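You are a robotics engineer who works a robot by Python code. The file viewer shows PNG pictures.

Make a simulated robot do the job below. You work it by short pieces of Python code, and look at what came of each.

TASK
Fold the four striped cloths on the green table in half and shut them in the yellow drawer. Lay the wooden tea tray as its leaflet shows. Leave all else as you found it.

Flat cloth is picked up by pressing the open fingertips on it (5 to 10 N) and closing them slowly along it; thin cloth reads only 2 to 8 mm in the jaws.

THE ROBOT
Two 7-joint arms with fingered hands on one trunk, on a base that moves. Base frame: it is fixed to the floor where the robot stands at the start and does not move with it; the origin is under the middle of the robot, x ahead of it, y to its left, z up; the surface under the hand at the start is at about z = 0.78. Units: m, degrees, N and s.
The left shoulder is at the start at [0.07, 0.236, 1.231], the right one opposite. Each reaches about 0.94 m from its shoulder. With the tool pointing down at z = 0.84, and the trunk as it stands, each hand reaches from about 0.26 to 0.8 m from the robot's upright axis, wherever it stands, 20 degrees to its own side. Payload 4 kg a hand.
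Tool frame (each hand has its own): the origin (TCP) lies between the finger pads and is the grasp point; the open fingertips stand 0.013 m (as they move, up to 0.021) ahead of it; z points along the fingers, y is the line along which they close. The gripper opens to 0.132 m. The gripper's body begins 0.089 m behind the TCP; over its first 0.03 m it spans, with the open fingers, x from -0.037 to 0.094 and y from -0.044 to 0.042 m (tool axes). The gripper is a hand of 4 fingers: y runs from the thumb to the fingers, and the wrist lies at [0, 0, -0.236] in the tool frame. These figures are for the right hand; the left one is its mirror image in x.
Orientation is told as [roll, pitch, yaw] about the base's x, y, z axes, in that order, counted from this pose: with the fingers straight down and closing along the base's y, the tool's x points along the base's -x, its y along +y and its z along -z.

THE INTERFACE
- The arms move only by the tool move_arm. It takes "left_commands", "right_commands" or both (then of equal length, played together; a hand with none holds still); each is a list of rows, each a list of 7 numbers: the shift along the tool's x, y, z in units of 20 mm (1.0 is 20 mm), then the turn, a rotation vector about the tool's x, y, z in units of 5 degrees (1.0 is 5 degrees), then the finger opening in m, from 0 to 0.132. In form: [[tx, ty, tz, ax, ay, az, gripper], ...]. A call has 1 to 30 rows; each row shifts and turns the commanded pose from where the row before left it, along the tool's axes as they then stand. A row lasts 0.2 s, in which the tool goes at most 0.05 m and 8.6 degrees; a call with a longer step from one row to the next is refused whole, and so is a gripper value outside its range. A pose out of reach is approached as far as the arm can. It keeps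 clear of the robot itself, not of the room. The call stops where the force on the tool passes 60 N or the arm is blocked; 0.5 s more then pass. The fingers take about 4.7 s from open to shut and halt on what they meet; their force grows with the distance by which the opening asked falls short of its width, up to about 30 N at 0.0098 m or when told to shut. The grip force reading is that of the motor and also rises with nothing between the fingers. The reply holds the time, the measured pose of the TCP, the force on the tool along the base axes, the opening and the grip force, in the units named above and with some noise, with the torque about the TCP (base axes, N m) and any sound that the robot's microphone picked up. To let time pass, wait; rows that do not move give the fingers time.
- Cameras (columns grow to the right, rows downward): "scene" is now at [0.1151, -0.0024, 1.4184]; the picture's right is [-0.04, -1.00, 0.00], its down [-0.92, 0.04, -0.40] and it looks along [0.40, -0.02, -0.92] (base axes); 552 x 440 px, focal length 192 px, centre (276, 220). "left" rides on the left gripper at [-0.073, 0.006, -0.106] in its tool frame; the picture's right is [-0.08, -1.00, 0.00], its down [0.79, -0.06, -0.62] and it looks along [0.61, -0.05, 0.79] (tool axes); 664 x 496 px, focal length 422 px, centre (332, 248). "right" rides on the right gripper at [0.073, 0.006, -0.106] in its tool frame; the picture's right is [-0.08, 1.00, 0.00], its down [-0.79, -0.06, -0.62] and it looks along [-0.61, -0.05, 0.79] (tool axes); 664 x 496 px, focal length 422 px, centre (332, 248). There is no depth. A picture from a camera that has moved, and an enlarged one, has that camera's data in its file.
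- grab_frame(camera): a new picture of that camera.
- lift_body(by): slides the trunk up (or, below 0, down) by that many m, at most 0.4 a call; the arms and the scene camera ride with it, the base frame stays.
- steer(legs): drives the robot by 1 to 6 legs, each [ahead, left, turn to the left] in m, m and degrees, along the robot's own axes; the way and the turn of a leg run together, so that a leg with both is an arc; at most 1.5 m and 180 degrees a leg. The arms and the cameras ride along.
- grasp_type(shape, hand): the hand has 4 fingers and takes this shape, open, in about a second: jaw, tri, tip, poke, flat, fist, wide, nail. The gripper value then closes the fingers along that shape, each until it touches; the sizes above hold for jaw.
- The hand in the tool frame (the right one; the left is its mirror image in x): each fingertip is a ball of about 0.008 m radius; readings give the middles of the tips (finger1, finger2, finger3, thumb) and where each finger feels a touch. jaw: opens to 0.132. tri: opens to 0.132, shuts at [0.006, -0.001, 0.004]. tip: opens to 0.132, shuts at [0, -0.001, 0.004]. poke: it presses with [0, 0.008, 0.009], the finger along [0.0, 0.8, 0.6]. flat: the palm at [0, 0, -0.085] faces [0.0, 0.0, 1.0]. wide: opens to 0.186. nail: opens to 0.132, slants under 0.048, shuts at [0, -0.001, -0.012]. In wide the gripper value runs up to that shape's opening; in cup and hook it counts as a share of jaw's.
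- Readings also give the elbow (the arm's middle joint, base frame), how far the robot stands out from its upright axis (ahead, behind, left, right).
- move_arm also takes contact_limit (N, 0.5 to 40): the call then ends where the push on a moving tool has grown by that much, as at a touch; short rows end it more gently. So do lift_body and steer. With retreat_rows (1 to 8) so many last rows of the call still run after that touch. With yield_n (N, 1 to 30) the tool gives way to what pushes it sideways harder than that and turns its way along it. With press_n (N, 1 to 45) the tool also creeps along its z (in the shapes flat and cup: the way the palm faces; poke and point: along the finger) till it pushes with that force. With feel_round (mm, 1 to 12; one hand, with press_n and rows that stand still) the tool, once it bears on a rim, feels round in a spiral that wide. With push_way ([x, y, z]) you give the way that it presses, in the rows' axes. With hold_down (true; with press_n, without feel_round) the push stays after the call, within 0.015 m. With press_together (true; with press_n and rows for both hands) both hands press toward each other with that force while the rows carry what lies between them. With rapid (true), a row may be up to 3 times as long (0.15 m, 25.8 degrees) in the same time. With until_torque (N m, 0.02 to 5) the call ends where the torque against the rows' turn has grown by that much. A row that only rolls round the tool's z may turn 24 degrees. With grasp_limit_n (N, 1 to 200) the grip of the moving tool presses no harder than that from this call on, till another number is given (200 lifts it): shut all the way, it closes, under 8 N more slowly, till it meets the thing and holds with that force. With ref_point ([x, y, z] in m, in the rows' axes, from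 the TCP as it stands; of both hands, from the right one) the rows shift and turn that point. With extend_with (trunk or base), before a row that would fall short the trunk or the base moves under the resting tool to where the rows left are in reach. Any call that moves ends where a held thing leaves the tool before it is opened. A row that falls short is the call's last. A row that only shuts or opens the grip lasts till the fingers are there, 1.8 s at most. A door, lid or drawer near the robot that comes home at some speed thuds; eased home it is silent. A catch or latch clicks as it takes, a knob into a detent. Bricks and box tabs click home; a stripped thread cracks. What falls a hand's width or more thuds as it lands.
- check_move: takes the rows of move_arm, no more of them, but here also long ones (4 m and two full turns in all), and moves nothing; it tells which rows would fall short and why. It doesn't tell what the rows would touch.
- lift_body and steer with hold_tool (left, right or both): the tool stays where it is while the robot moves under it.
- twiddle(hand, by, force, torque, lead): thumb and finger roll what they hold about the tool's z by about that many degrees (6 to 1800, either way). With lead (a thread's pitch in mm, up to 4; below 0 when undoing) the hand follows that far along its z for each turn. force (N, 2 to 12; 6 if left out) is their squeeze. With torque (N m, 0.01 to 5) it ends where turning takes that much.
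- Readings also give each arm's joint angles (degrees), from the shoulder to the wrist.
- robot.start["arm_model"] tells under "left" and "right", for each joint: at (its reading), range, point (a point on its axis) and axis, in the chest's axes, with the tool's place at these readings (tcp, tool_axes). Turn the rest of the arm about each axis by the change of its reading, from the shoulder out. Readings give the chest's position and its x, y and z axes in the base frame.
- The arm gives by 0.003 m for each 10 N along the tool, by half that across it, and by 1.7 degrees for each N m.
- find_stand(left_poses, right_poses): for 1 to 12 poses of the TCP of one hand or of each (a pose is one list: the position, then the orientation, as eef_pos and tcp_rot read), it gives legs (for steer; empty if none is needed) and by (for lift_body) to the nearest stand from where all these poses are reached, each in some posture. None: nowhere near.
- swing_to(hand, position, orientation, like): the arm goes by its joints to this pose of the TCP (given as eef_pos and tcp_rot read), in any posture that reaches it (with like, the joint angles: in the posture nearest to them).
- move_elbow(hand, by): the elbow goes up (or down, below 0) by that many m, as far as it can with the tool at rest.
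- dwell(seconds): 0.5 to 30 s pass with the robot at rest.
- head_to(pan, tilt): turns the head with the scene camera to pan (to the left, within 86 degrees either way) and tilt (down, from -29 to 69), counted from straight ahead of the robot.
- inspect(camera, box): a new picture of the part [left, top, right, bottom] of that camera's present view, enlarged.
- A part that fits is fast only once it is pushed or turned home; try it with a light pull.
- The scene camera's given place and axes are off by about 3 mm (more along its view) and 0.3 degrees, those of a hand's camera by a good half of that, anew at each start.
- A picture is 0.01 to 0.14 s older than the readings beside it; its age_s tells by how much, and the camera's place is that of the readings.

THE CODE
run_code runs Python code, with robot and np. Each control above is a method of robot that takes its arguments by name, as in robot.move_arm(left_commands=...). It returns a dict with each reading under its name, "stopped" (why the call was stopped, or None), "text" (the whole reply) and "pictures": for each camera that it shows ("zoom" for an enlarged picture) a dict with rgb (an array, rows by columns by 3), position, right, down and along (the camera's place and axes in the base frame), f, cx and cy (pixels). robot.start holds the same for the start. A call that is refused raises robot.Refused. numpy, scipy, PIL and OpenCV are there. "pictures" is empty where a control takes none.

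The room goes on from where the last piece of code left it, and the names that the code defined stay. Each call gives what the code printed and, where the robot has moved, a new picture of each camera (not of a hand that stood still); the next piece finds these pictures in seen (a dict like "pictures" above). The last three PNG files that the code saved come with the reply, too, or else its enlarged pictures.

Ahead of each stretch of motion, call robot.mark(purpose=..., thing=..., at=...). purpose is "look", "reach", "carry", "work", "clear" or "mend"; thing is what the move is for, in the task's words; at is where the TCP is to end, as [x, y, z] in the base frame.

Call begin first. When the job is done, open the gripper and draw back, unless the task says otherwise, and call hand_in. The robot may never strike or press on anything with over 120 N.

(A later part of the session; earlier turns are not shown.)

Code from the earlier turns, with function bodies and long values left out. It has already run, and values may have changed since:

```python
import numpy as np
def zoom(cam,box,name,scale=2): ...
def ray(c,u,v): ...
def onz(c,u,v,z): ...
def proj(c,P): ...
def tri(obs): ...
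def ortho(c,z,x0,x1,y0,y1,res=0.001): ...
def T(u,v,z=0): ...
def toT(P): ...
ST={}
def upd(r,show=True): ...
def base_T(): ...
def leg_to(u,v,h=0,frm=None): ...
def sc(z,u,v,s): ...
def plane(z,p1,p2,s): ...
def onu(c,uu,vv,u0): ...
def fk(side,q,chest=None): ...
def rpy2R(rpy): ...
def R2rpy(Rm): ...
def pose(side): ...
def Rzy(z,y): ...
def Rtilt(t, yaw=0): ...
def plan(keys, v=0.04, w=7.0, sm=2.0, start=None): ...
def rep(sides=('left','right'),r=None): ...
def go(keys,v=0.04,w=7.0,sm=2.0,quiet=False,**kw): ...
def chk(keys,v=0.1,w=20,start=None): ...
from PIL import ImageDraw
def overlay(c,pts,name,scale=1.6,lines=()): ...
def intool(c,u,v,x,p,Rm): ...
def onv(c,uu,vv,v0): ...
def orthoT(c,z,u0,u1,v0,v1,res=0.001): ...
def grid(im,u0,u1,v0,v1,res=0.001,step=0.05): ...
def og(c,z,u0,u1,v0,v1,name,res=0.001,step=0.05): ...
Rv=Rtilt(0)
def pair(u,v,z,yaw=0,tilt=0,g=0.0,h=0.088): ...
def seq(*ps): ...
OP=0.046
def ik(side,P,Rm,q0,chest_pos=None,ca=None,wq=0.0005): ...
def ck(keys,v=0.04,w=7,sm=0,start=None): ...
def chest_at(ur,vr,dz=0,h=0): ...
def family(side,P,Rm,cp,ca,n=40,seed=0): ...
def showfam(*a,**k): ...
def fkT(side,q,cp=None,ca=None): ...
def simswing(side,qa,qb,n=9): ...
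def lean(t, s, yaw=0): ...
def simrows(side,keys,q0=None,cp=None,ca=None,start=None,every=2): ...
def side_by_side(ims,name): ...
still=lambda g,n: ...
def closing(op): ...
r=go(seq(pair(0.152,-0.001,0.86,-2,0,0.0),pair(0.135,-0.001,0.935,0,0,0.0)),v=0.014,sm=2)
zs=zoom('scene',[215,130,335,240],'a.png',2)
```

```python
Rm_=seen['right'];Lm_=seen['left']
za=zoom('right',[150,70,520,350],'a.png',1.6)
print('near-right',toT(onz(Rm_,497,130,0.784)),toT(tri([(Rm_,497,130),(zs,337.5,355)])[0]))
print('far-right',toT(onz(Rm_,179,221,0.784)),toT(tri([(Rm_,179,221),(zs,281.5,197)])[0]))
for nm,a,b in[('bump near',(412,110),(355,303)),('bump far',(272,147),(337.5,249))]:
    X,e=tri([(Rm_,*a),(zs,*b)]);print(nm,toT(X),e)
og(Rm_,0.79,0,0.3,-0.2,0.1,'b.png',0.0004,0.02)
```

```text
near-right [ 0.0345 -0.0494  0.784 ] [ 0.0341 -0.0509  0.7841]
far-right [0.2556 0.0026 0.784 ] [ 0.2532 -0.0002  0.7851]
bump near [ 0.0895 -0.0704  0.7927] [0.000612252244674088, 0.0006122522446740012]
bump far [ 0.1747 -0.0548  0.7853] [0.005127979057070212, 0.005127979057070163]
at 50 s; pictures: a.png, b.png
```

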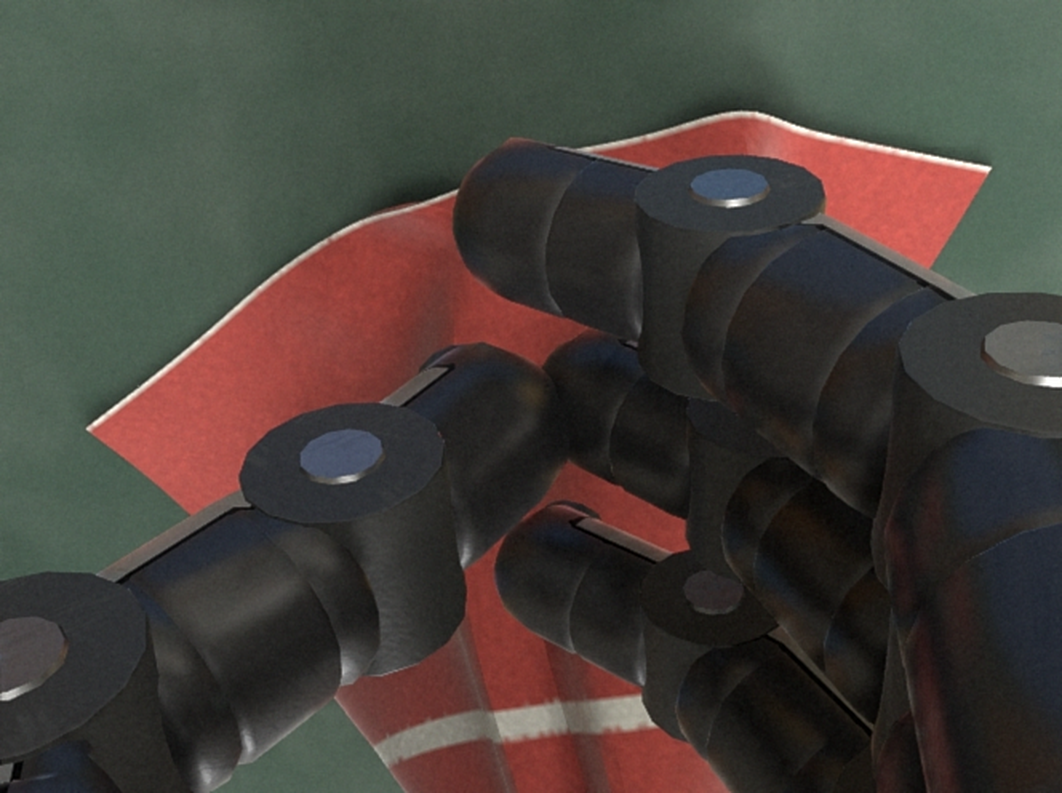

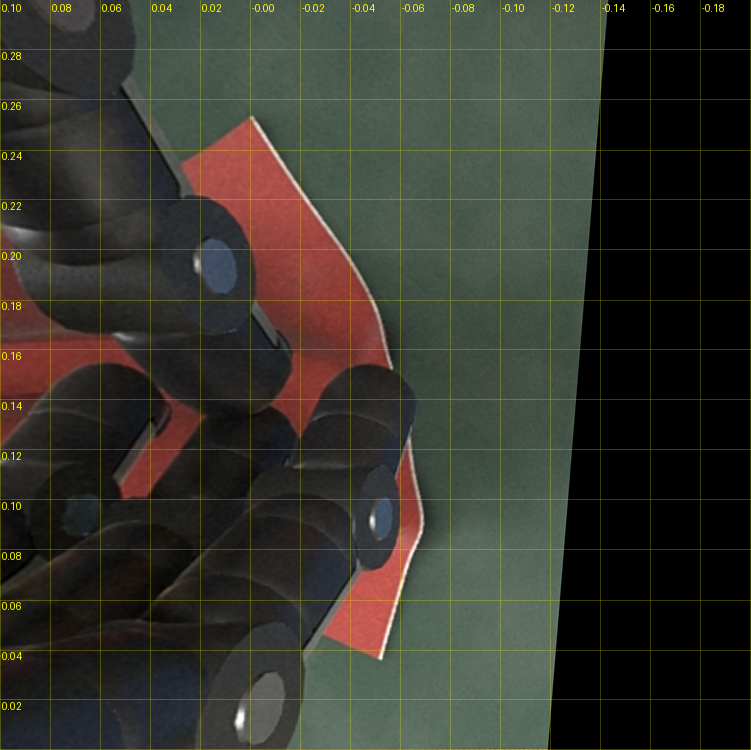

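```python
robot.mark(purpose='mend',thing='red striped cloth',at=list(T(0.149,-0.024,0.797)))
OP=0.072
Rp=Rtilt(-1.2,-5)
r=go({'left':[(T(0.142,0.11,0.90),Rv,0.0),(T(0.148,0.128,0.862),Rv,0.0)],
      'right':[(T(0.145,-0.05,0.87),Rp,OP),(T(0.148,-0.026,0.825),Rp,OP)]},v=0.011,sm=2)
Rm_=seen['right'] if False else r['pictures']['right']
og(Rm_,0.786,0,0.3,-0.15,0.15,'b.png',0.0004,0.02)
```

```text
| left joints allow a turn about the tool's z of: [20.0, -220.0]
  | right joints allow a turn about the tool's z of: [0.0, -150.0]
left T [0.1486 0.1278 0.8623] rpyT [ 0.   0.1 90.2] F [-0.4 -0.2 -0.1] w 0.0 gf 30.2 q [108.1, 5.9, -126.5, 54.1, -71.6, 34.4, -41.6] elb [-0.1242  0.2457  1.221 ]
right T [ 0.1487 -0.0252  0.826 ] rpyT [ 1.3 -0.1 85.3] F [-0.8  0.4  0. ] w 0.0719 gf 0.0 q [100.9, -12.4, -134.1, 34.8, -70.0, 44.6, -34.6] elb [-0.1286 -0.139   1.1722]
t 53.6 base [-0.5336 -0.0007  0.2   ] chest z 1.1301
Traceback (most recent call last):
  File "code32", line 7, in <module>
    Rm_=seen['right'] if False else r['pictures']['right']
                                    ~~~~~~~~~~~~~^^^^^^^^^
KeyError: 'right'
at 54 s; pictures: scene, right, left
```

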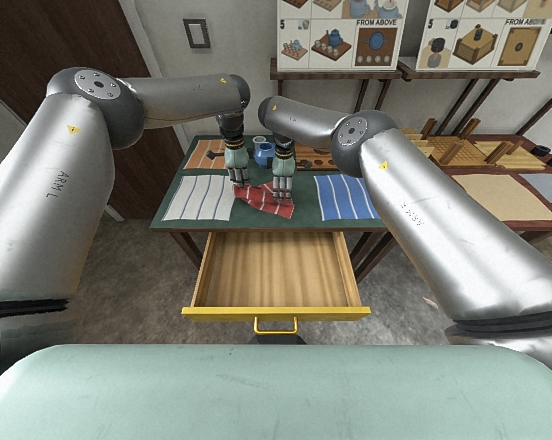

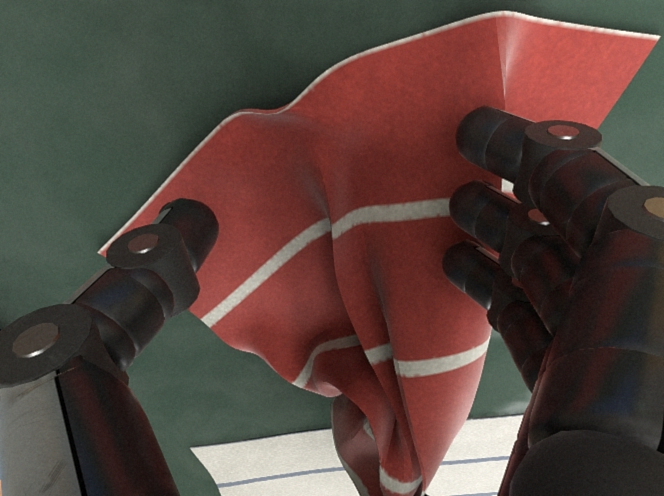

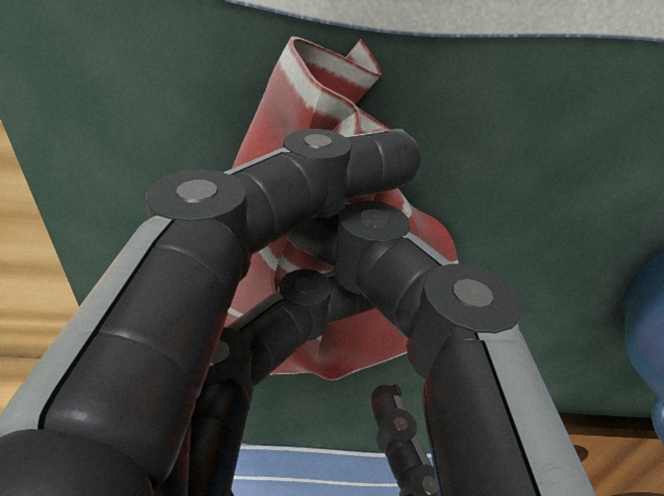

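```python
Rm_=seen['right']
im=grid(orthoT(Rm_,0.786,0,0.3,-0.15,0.15,0.0004),0,0.3,-0.15,0.15,0.0004,0.02);d=ImageDraw.Draw(im)
p,Rq=pose('right')
for f in ST['right_fingertips']:
    q=toT(p+Rq@np.array(f));x=(0.15-q[1])/0.0004;y=(0.3-q[0])/0.0004;d.ellipse([x-20,y-20,x+20,y+20],outline=(0,255,255))
im.save('b.png')
zs=zoom('scene',[215,150,315,230],'a.png',2)
```

```text
at 54 s; pictures: b.png, a.png
```

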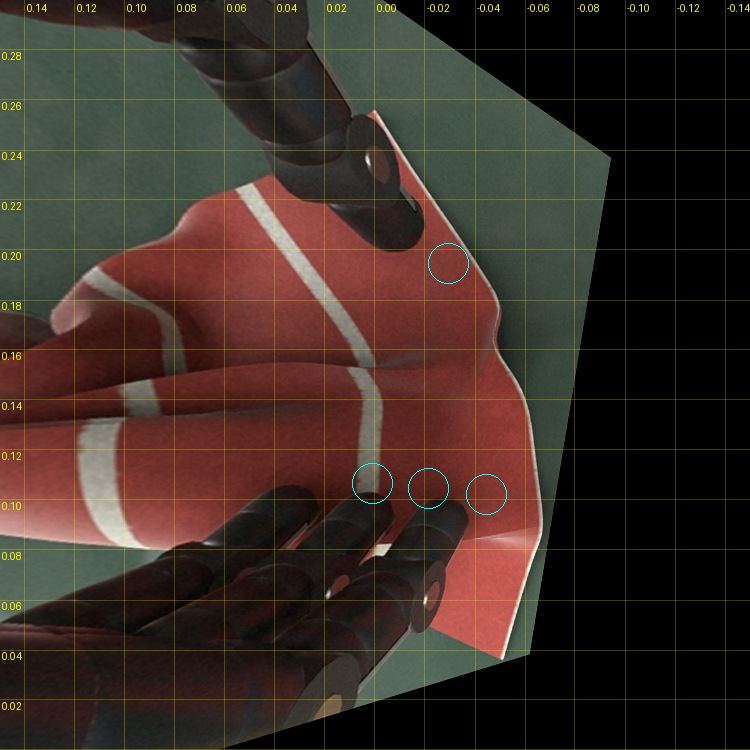

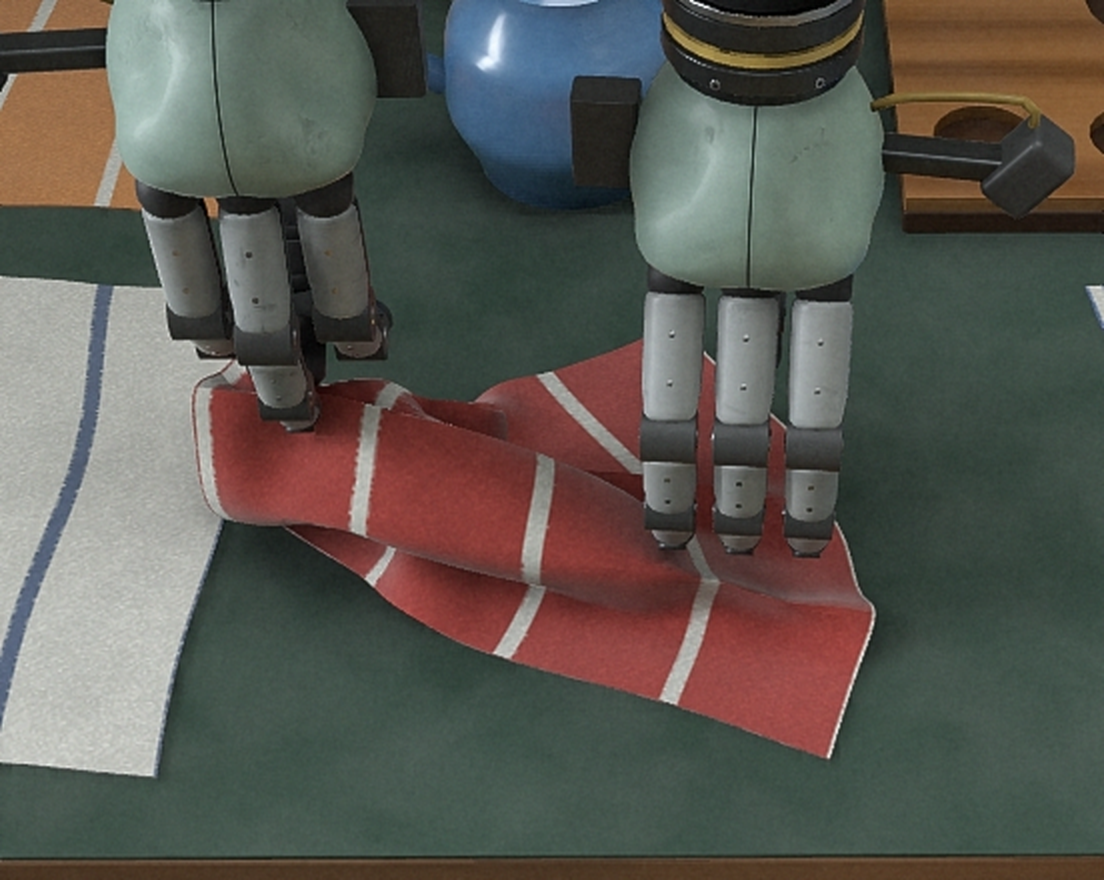

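```python
Rp=Rtilt(-1.2,11)
r=go({'right':[(T(0.150,-0.018,0.804),Rp,OP)]},v=0.012,w=5,sm=1)
if not r['stopped']:
    r=upd(robot.move_arm(right_commands=still(OP,6),press_n=8));rep(['right'],r);print(ST['right_torque'],ST['right_fingertips'])
    r=upd(robot.move_arm(right_commands=closing(OP),press_n=8));rep(['right'],r);print(ST['right_fingertips'])
```

```text
| right joints allow a turn about the tool's z of: [40.0, -140.0]
right T [ 0.1492 -0.0183  0.8037] rpyT [  1.5   0.2 100.7] F [-0.3  0.1 -0.3] w 0.0719 gf 0.1 q [99.8, -14.4, -140.4, 35.3, -63.2, 48.2, -44.1] elb [-0.1301 -0.13    1.1631]
t 55.0 base [-0.5335 -0.0007  0.2   ] chest z 1.1302
  | right_touch: [-, -, -, [-0.0016, -0.0512, 0.0142]]
  | right joints allow a turn about the tool's z of: [230.0, -140.0]
right T [ 0.1498 -0.0176  0.7965] rpyT [  1.1   0.1 100.9] F [0.2 0.1 8.4] w 0.0725 gf 0.0 q [98.9, -14.3, -140.2, 35.1, -62.4, 47.3, -43.8] elb [-0.129  -0.1305  1.1579]
t 56.4 base [-0.5336 -0.0007  0.2   ] chest z 1.1302
[0.01, 0.03, -0.1] [[0.0234, 0.0445, 0.0057], [-0.0001, 0.0452, 0.0048], [-0.0234, 0.0426, 0.005], [-0.0003, -0.046, 0.0043]]
  | right joints allow a turn about the tool's z of: [230.0, -140.0]
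right T [ 0.1503 -0.0175  0.7967] rpyT [  1.1   0.1 101.2] F [1.8 1.9 9.6] w 0.0 gf 29.6 q [99.0, -14.3, -140.3, 35.2, -62.3, 47.4, -43.9] elb [-0.1292 -0.1304  1.1591]
t 64.4 base [-0.5335 -0.0007  0.2   ] chest z 1.1302
[[0.0231, -0.0057, 0.0012], [-0.0002, 0.0072, 0.0053], [-0.0225, -0.0061, 0.0011], [-0.0003, -0.0112, 0.0014]]
at 64 s; pictures: scene, right
```

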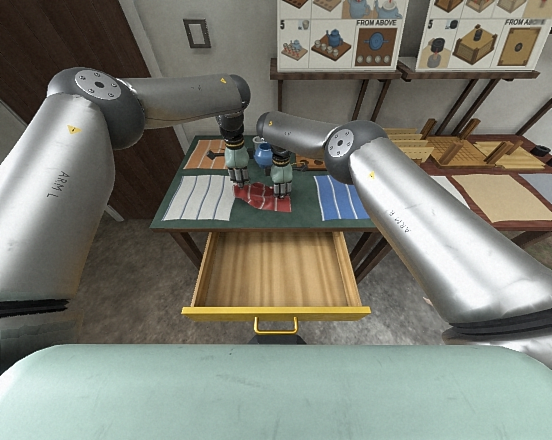

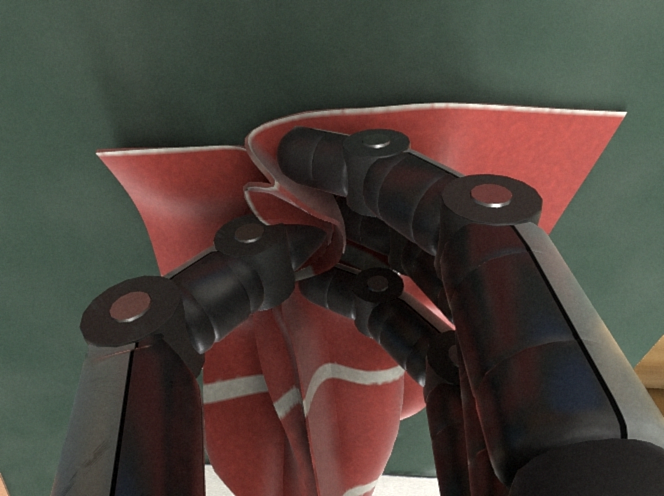

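```python
robot.mark(purpose='work',thing='red striped cloth',at=list(T(0.12,-0.084,0.945)))
r=go({'left':[(T(0.146,0.118,0.885),Rv,0.0),(T(0.12,0.084,0.945),Rv,0.0)],
      'right':[(T(0.147,-0.043,0.86),Rtilt(0,4),0.0),(T(0.12,-0.084,0.945),Rv,0.0)]},v=0.016,sm=2)
zs=zoom('scene',[215,130,335,240],'a.png',2)
```

```text
| left joints allow a turn about the tool's z of: [150.0, -210.0]
  | right joints allow a turn about the tool's z of: [0.0, -150.0]
left T [0.1197 0.08   0.9459] rpyT [ 0.   0.1 89.7] F [ 1.2 -9.2 -0.2] w 0.0 gf 29.8 q [118.6, 2.5, -126.8, 60.5, -73.6, 41.7, -35.6] elb [-0.1456  0.226   1.2809]
right T [ 0.1161 -0.0813  0.9404] rpyT [ 0.2 -0.  90.3] F [-2.1  9.2 -1.3] w 0.0 gf 30.1 q [118.7, 3.2, -126.8, 62.2, -72.7, 41.1, -34.4] elb [-0.1461 -0.2298  1.2811]
t 67.5 base [-0.5335 -0.0007  0.2   ] chest z 1.13
at 68 s; pictures: scene, right, left, a.png
```

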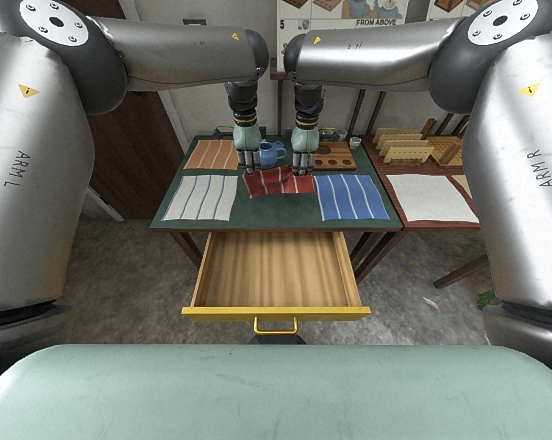

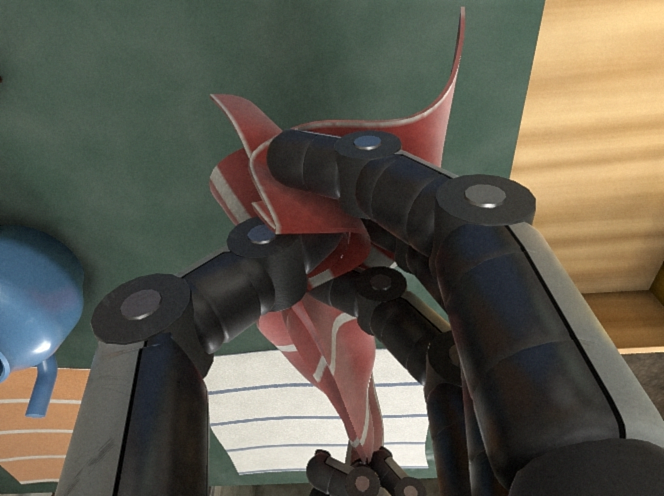

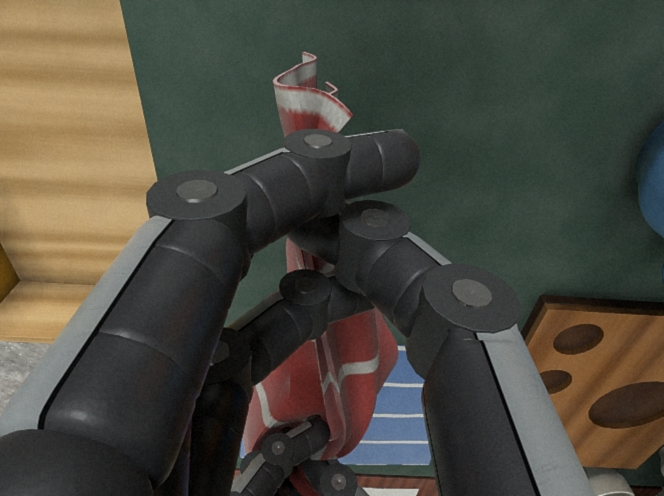

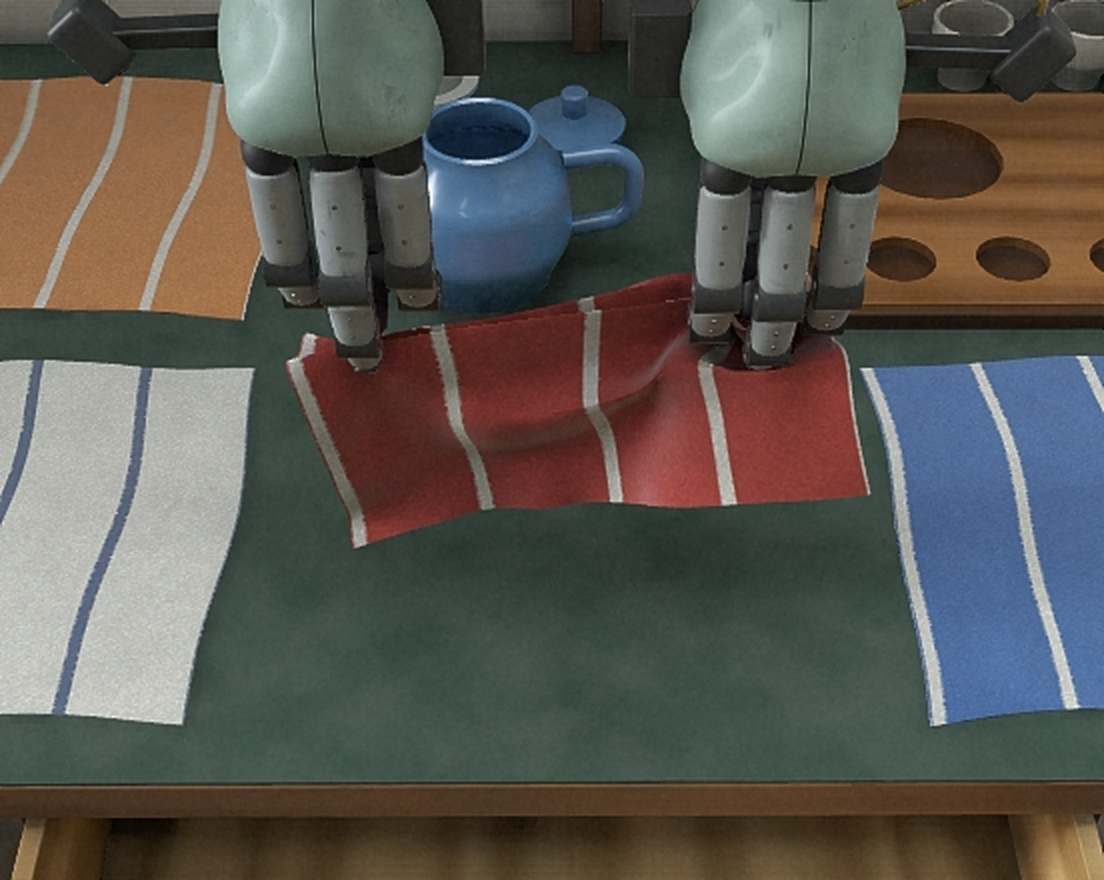

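```python
Rm_=seen['right'];Lm_=seen['left']
for nm,o in {'near right':[(Rm_,463,7),(zs,434.5,246.5)],'near left a':[(Lm_,305,52),(zs,177.5,274)],'near left b':[(Lm_,330,82),(zs,177.5,274)],
  'left top':[(Lm_,352,118),(zs,152,167.5)],'left top2':[(Lm_,275,80),(zs,144,181)]}.items():
    X,e=tri(o);print(nm,toT(X),np.round(e,4))
for z in(0.82,0.84,0.86):print(toT(onz(Rm_,211,95,z)),toT(onz(Lm_,330,82,z)))
za=zoom('right',[170,0,500,260],'b.png',1.6)
za=zoom('left',[230,30,430,180],'c.png',1.6)
cp,ca=np.array(ST['chest position']),np.array(ST['chest axes']).T
```

```text
near right [ 0.0687 -0.1285  0.8863] [0.0005 0.0005]
near left a [0.1037 0.0969 0.817 ] [0.0007 0.0007]
near left b [0.1137 0.0901 0.8131] [0.0085 0.0085]
left top [0.1228 0.1068 0.9259] [0.0011 0.0011]
left top2 [0.1008 0.1138 0.9276] [0.0022 0.0022]
[ 0.1801 -0.0852  0.82  ] [0.1174 0.0843 0.82  ]
[ 0.174  -0.0913  0.84  ] [0.1171 0.0902 0.84  ]
[ 0.168  -0.0974  0.86  ] [0.1168 0.0962 0.86  ]
at 68 s; pictures: b.png, c.png
```

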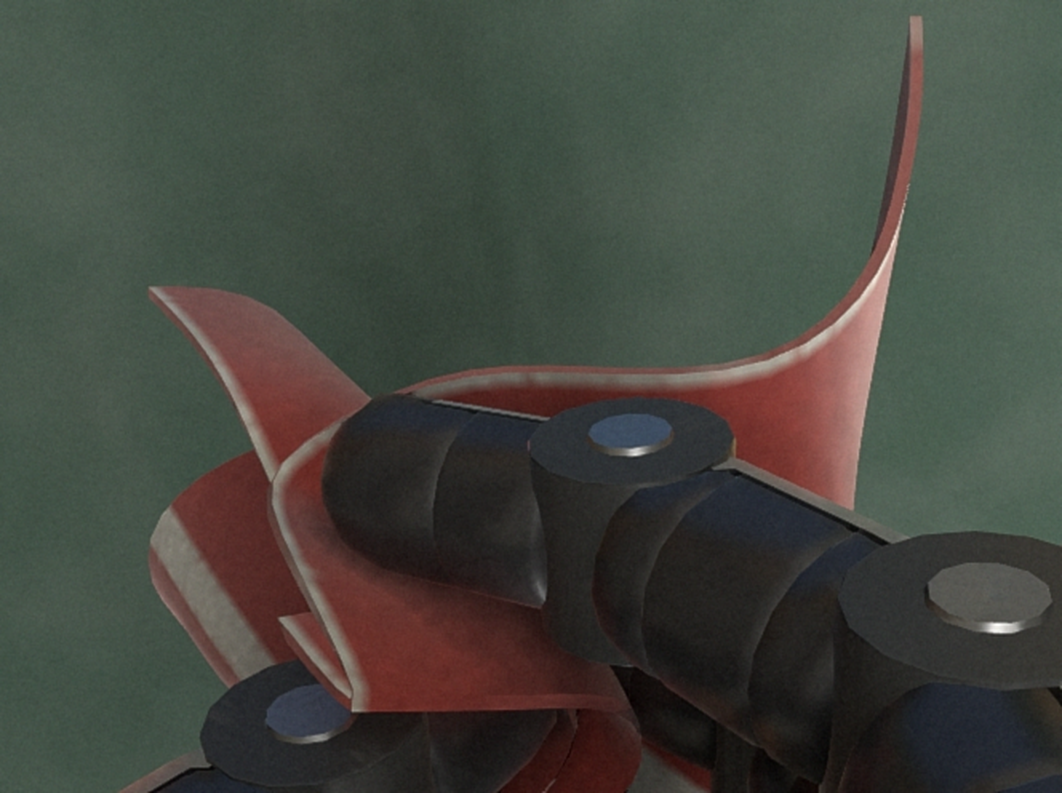

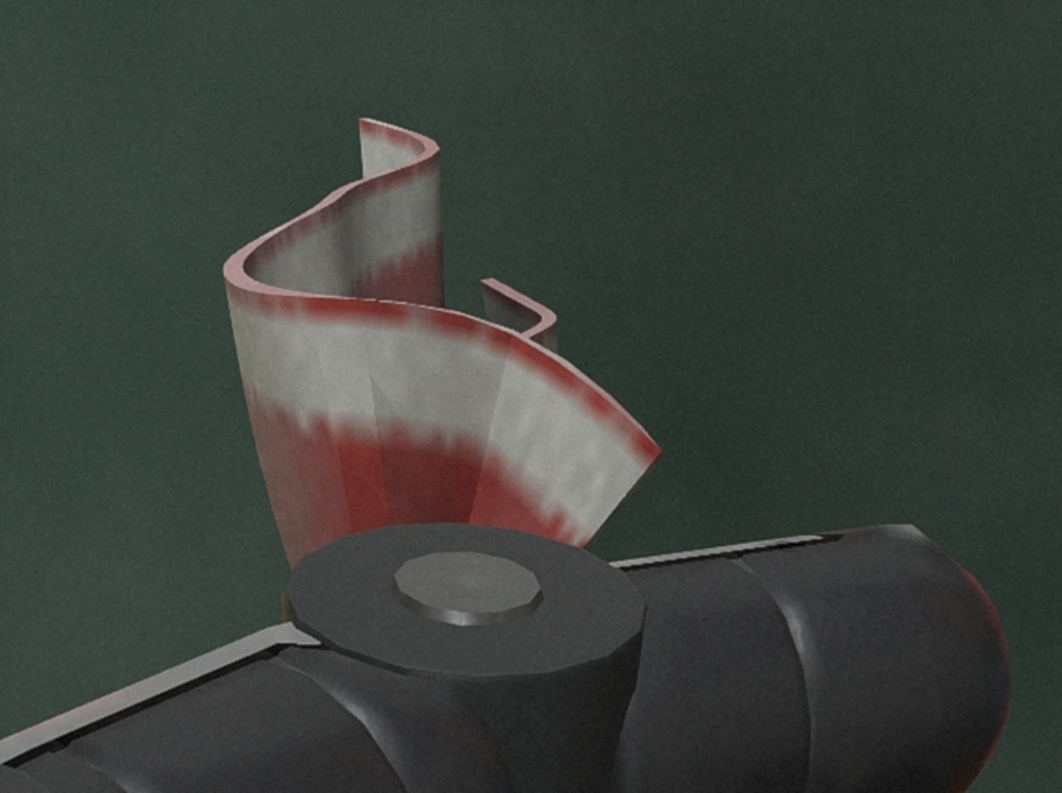

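```python
def hp(u,v,z,t,yaw=0,g=0.0): return (T(u,v,z),Rtilt(t,yaw),g)
vc=-0.10;h=0.076
kc={'left':[hp(0.09,h-0.02,0.95,3),hp(-0.035,vc+h,0.925,15),hp(-0.04,vc+h,0.85,28)],
    'right':[hp(0.09,-h-0.02,0.94,3),hp(-0.035,vc-h,0.91,15),hp(-0.04,vc-h,0.835,28)]}
kl={'left':[hp(-0.04,vc+h,0.775,32),hp(-0.075,vc+h,0.72,30),hp(-0.13,vc+h,0.68,20),hp(-0.185,vc+h,0.672,0)],
    'right':[hp(-0.04,vc-h,0.755,32),hp(-0.062,vc-h,0.705,30),hp(-0.115,vc-h,0.682,22),hp(-0.17,vc-h,0.675,8)]}
for s in('left','right'): print(s);simrows(s,kc[s]+kl[s])
ck({s:kc[s]+kl[s] for s in kc},0.03,6)
```

```text
left
   [0.0894 0.0556 0.9499] [ 120.    6. -121.   72.  -72.   34.  -26.] 0.0
   [0.0245 0.0141 0.9369] [ 121.   10. -113.   94.  -70.   21.   -7.] 0.0
   [-0.0354 -0.024   0.9184] [ 122.    6. -108.  108.  -70.   10.   11.] 0.0
   [-0.04   -0.024   0.8404] [ 115.    0. -116.  116.  -68.  -14.   23.] 0.0
   [-0.0469 -0.024   0.7642] [ 107.   -5. -123.  113.  -66.  -26.   27.] 0.0
   [-0.0959 -0.024   0.7048] [ 100.   -8. -127.  113.  -64.  -28.   30.] 0.0
   [-0.1474 -0.024   0.6775] [  96.   -5. -125.  113.  -60.  -19.   25.] 0.0
   [-0.185 -0.024  0.672] [  94.   -1. -123.  111.  -57.   -7.   19.] 0.0
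right
   [ 0.0835 -0.1001  0.9384] [ 121.   13. -122.   80.  -70.   31.  -25.] 0.0
   [ 0.0211 -0.1401  0.9235] [ 125.   27. -120.  106.  -67.   17.  -14.] 0.0
   [-0.0355 -0.176   0.9025] [ 127.   38. -121.  126.  -66.    3.   -6.] 0.0
   [-0.04   -0.176   0.8271] [ 117.   36. -127.  134.  -61.  -26.    1.] 0.0
   [-0.0414 -0.176   0.7518] [ 106.   34. -132.  130.  -54.  -42.   -3.] 0.0
   [-0.0844 -0.176   0.6953] [  99.   32. -135.  129.  -51.  -44.   -4.] 0.0
   [-0.144  -0.176   0.6783] [  98.   32. -135.  130.  -53.  -34.   -1.] 0.0
   [-0.17  -0.176  0.675] [  98.   32. -134.  131.  -54.  -27.   -1.] 0.0
20 ['every row is in reach']
at 68 s; pictures: scene
```

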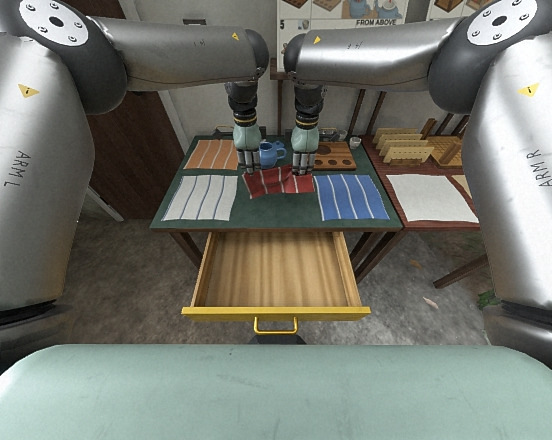

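```python
h=0.072
kc={'left':[hp(0.09,h-0.02,0.95,3),hp(-0.035,vc+h,0.925,15),hp(-0.04,vc+h,0.82,30)],
    'right':[hp(0.09,-h-0.02,0.94,3),hp(-0.035,vc-h,0.91,15),hp(-0.04,vc-h,0.803,30)]}
robot.mark(purpose='carry',thing='red striped cloth',at=list(T(-0.17,vc-h,0.675)))
r=go(kc,v=0.022,w=5,sm=2)
zs=zoom('scene',[225,190,375,320],'a.png',2)
```

```text
| left joints allow a turn about the tool's z of: [190.0, -150.0]
  | right joints allow a turn about the tool's z of: [170.0, -180.0]
left T [-0.0394 -0.0237  0.8188] rpyT [-29.9  -0.1  90.3] F [-0.  -0.4 -0.4] w 0.0 gf 30.0 q [113.5, -1.6, -118.0, 115.8, -67.5, -17.7, 25.8] elb [-0.137   0.1983  1.255 ]
right T [-0.0383 -0.1733  0.8029] rpyT [-29.9  -0.1  89.4] F [-0.6  1.4 -1.2] w 0.0 gf 30.0 q [109.9, 36.4, -123.9, 132.9, -64.4, -32.6, 2.1] elb [-0.1776 -0.4207  1.215 ]
t 72.3 base [-0.5336 -0.0007  0.2   ] chest z 1.1304
at 72 s; pictures: scene, right, left, a.png
```

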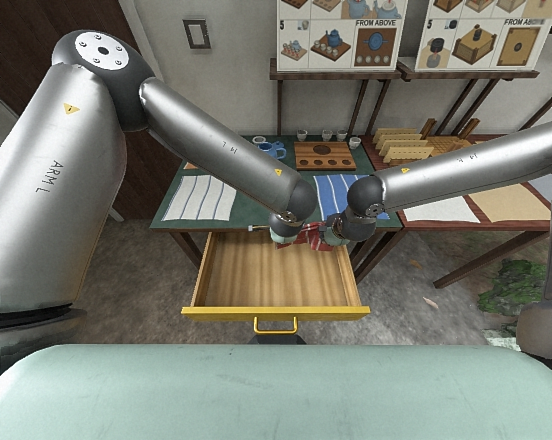

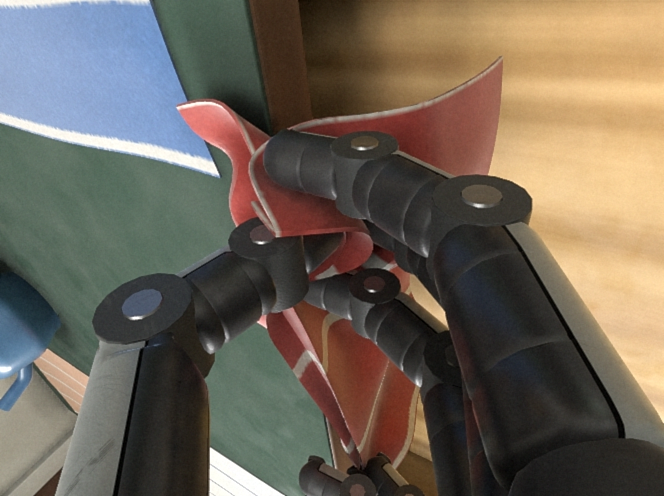

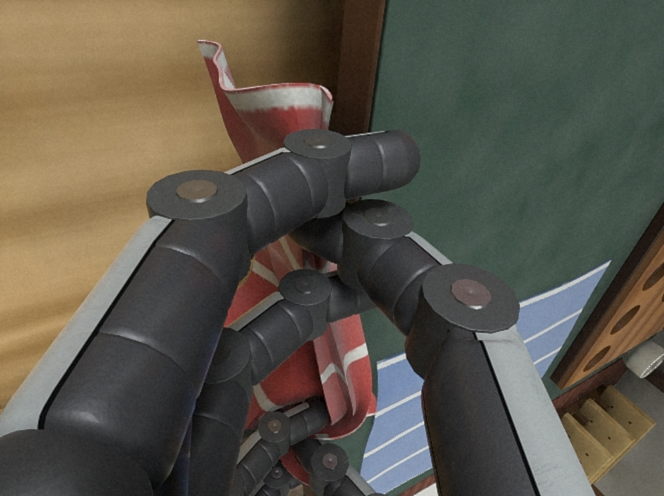

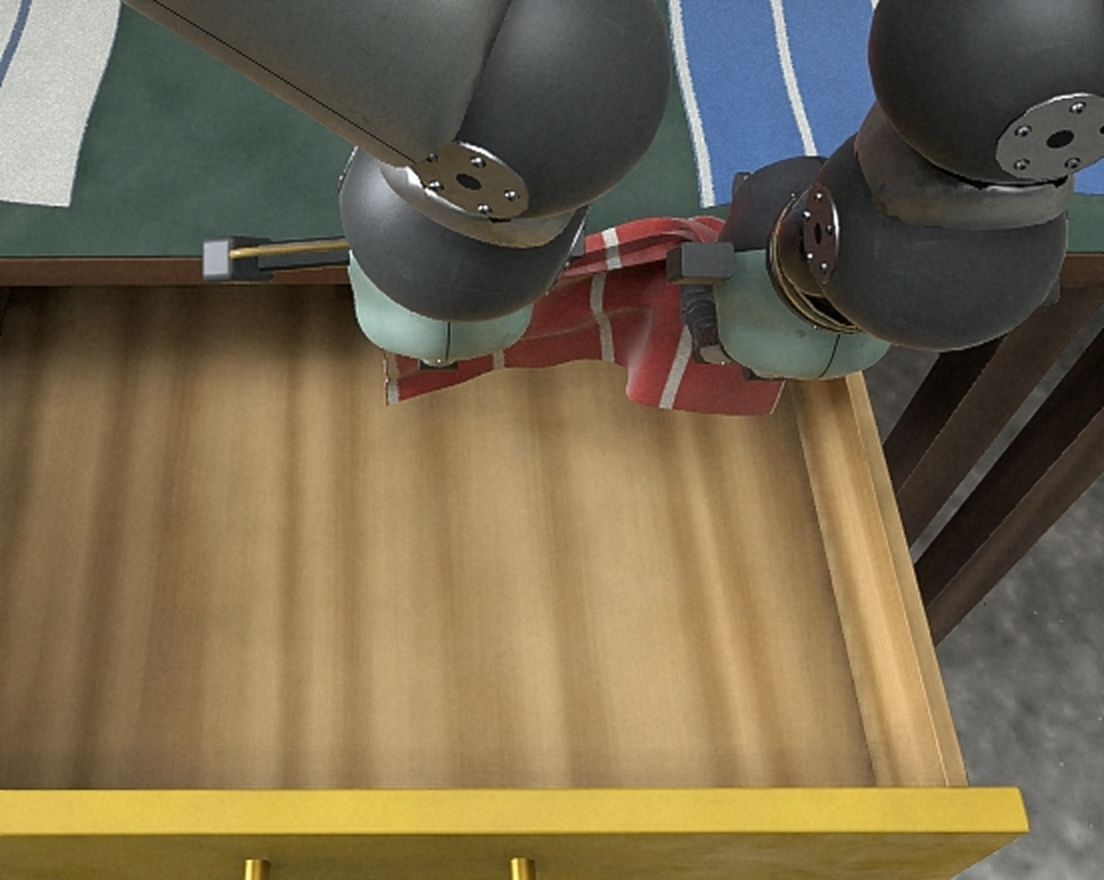

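```python
kl={'left':[hp(-0.042,vc+h,0.775,32),hp(-0.075,vc+h,0.72,30),hp(-0.13,vc+h,0.682,20),hp(-0.185,vc+h,0.674,0)],
    'right':[hp(-0.045,vc-h,0.755,32),hp(-0.066,vc-h,0.705,30),hp(-0.118,vc-h,0.684,22),hp(-0.172,vc-h,0.678,8)]}
r=go(kl,v=0.016,w=4,sm=2)
zs=zoom('scene',[235,220,375,330],'a.png',2)
```

```text
| left_touch: [-, [0.0021, 0.017, 0.0188], -, -]
  | left joints allow a turn about the tool's z of: [200.0, -160.0]
  | right joints allow a turn about the tool's z of: [170.0, -170.0]
left T [-0.1837 -0.0273  0.6762] rpyT [-0.1 -0.1 89.7] F [ 2.7 -1.3  6.7] w 0.0 gf 30.2 q [92.1, 0.0, -119.3, 110.5, -61.7, -8.1, 17.7] elb [-0.1135  0.2081  1.128 ]
right T [-0.171  -0.1716  0.6779] rpyT [-8.1  0.  90.1] F [-0.7  1.9 -0.3] w 0.0 gf 30.0 q [88.7, 37.6, -121.5, 131.1, -65.1, -29.7, -1.2] elb [-0.1698 -0.4259  1.1079]
t 76.9 base [-0.5335 -0.0007  0.2   ] chest z 1.1301
at 77 s; pictures: scene, right, left, a.png
```

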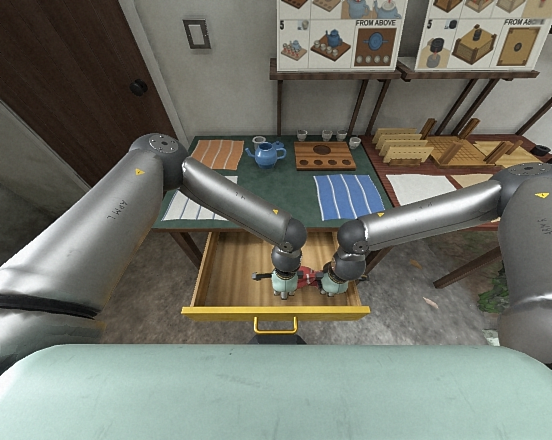

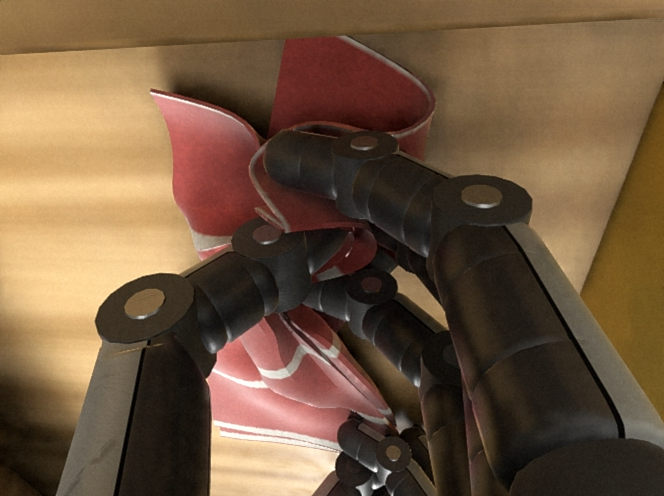

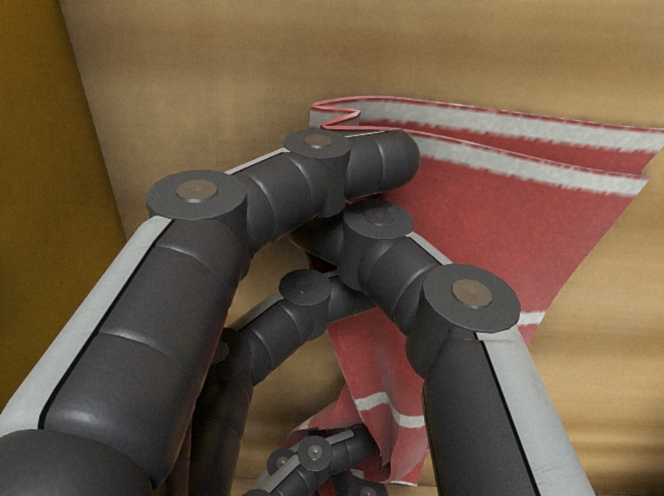

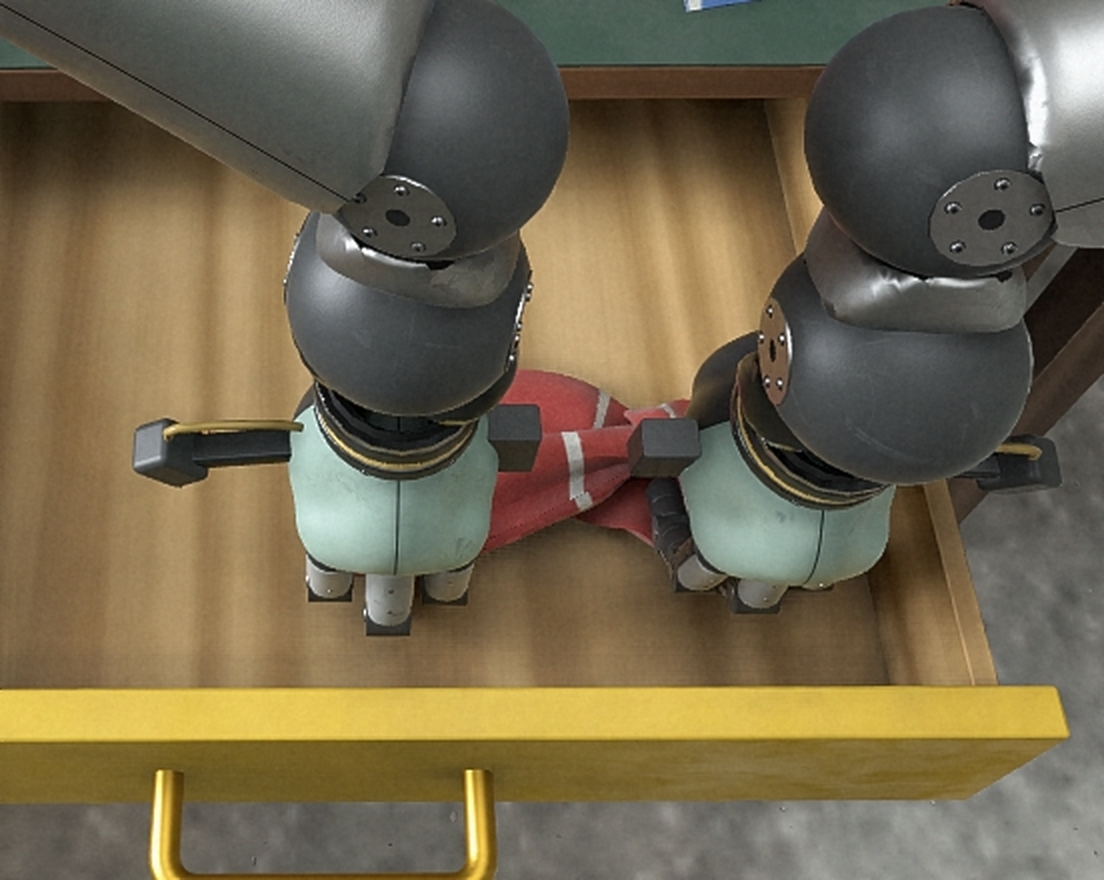

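```python
robot.mark(purpose='clear',thing='red striped cloth',at=list(T(-0.16,vc-h,0.76)))
r=upd(robot.move_arm(left_commands=[[0,0,-0.2,0,0,0,0.03]]+still(0.03,2),right_commands=still(0.04,3)));rep(r=r)
```

```text
| left joints allow a turn about the tool's z of: [200.0, -160.0]
  | right joints allow a turn about the tool's z of: [170.0, -170.0]
left T [-0.1851 -0.026   0.6776] rpyT [-0.1 -0.2 89.6] F [-0.1  0.  -0.1] w 0.0285 gf 0.0 q [92.3, 0.1, -119.2, 111.0, -61.9, -8.1, 18.0] elb [-0.1132  0.2092  1.129 ]
right T [-0.1706 -0.1718  0.6782] rpyT [-8.1  0.  90.1] F [-0.2  0.4 -0.2] w 0.0397 gf 0.2 q [88.8, 37.6, -121.5, 131.1, -65.1, -29.6, -1.2] elb [-0.1698 -0.4259  1.1079]
t 78.0 base [-0.5336 -0.0007  0.2   ] chest z 1.1301
at 78 s; pictures: scene, right, left
```

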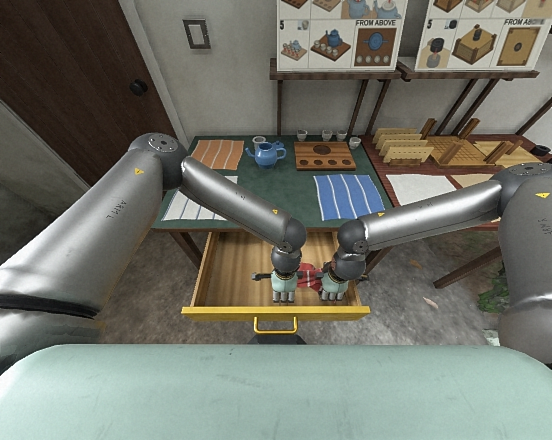

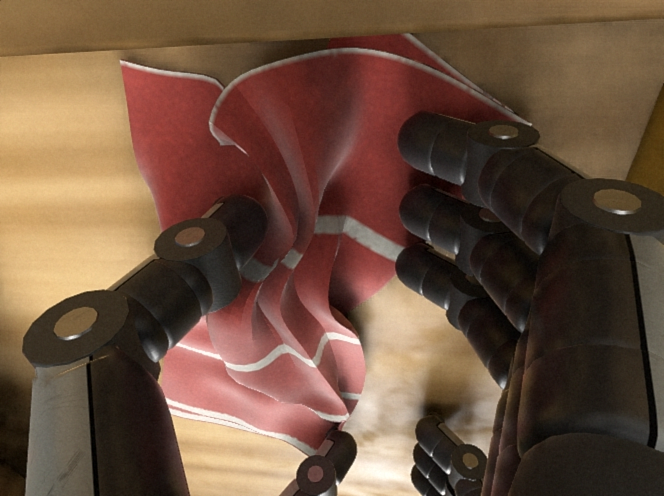

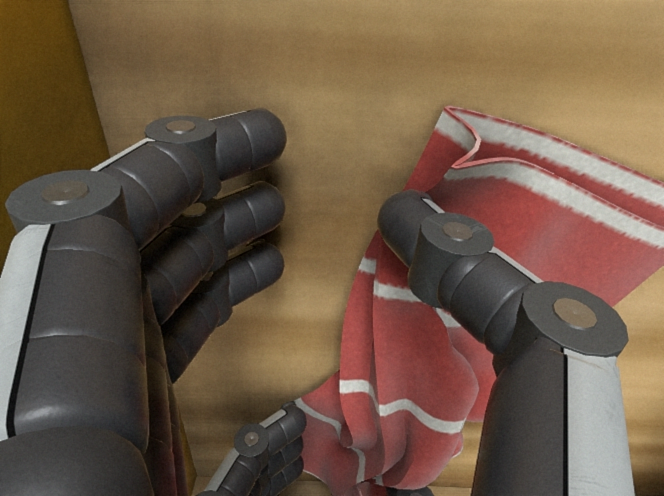

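```python
r=go({'left':[hp(-0.19,vc+h,0.72,0,0,0.04),hp(-0.16,vc+h+0.06,0.83,0,0,0.05)],'right':[hp(-0.178,vc-h,0.72,6,0,0.04),hp(-0.15,vc-h-0.06,0.83,0,0,0.05)]},v=0.025,sm=2)
zs=zoom('scene',[255,240,365,320],'a.png',2)
```

```text
| left joints allow a turn about the tool's z of: [190.0, -150.0]
  | right joints allow a turn about the tool's z of: [180.0, -160.0]
left T [-0.1603  0.0311  0.8302] rpyT [-0.1 -0.2 90.1] F [-0.2 -0.1 -0.3] w 0.0496 gf 0.1 q [110.1, 15.2, -107.6, 125.4, -69.2, 8.7, 19.0] elb [-0.1349  0.2979  1.24  ]
right T [-0.1506 -0.232   0.8298] rpyT [-0.3  0.2 90.2] F [-0.9  0.2 -0.3] w 0.0496 gf 0.1 q [115.2, 51.6, -117.2, 136.3, -74.3, 5.2, -8.3] elb [-0.2397 -0.4898  1.2191]
t 80.3 base [-0.5336 -0.0007  0.2   ] chest z 1.1307
at 80 s; pictures: scene, right, left, a.png
```

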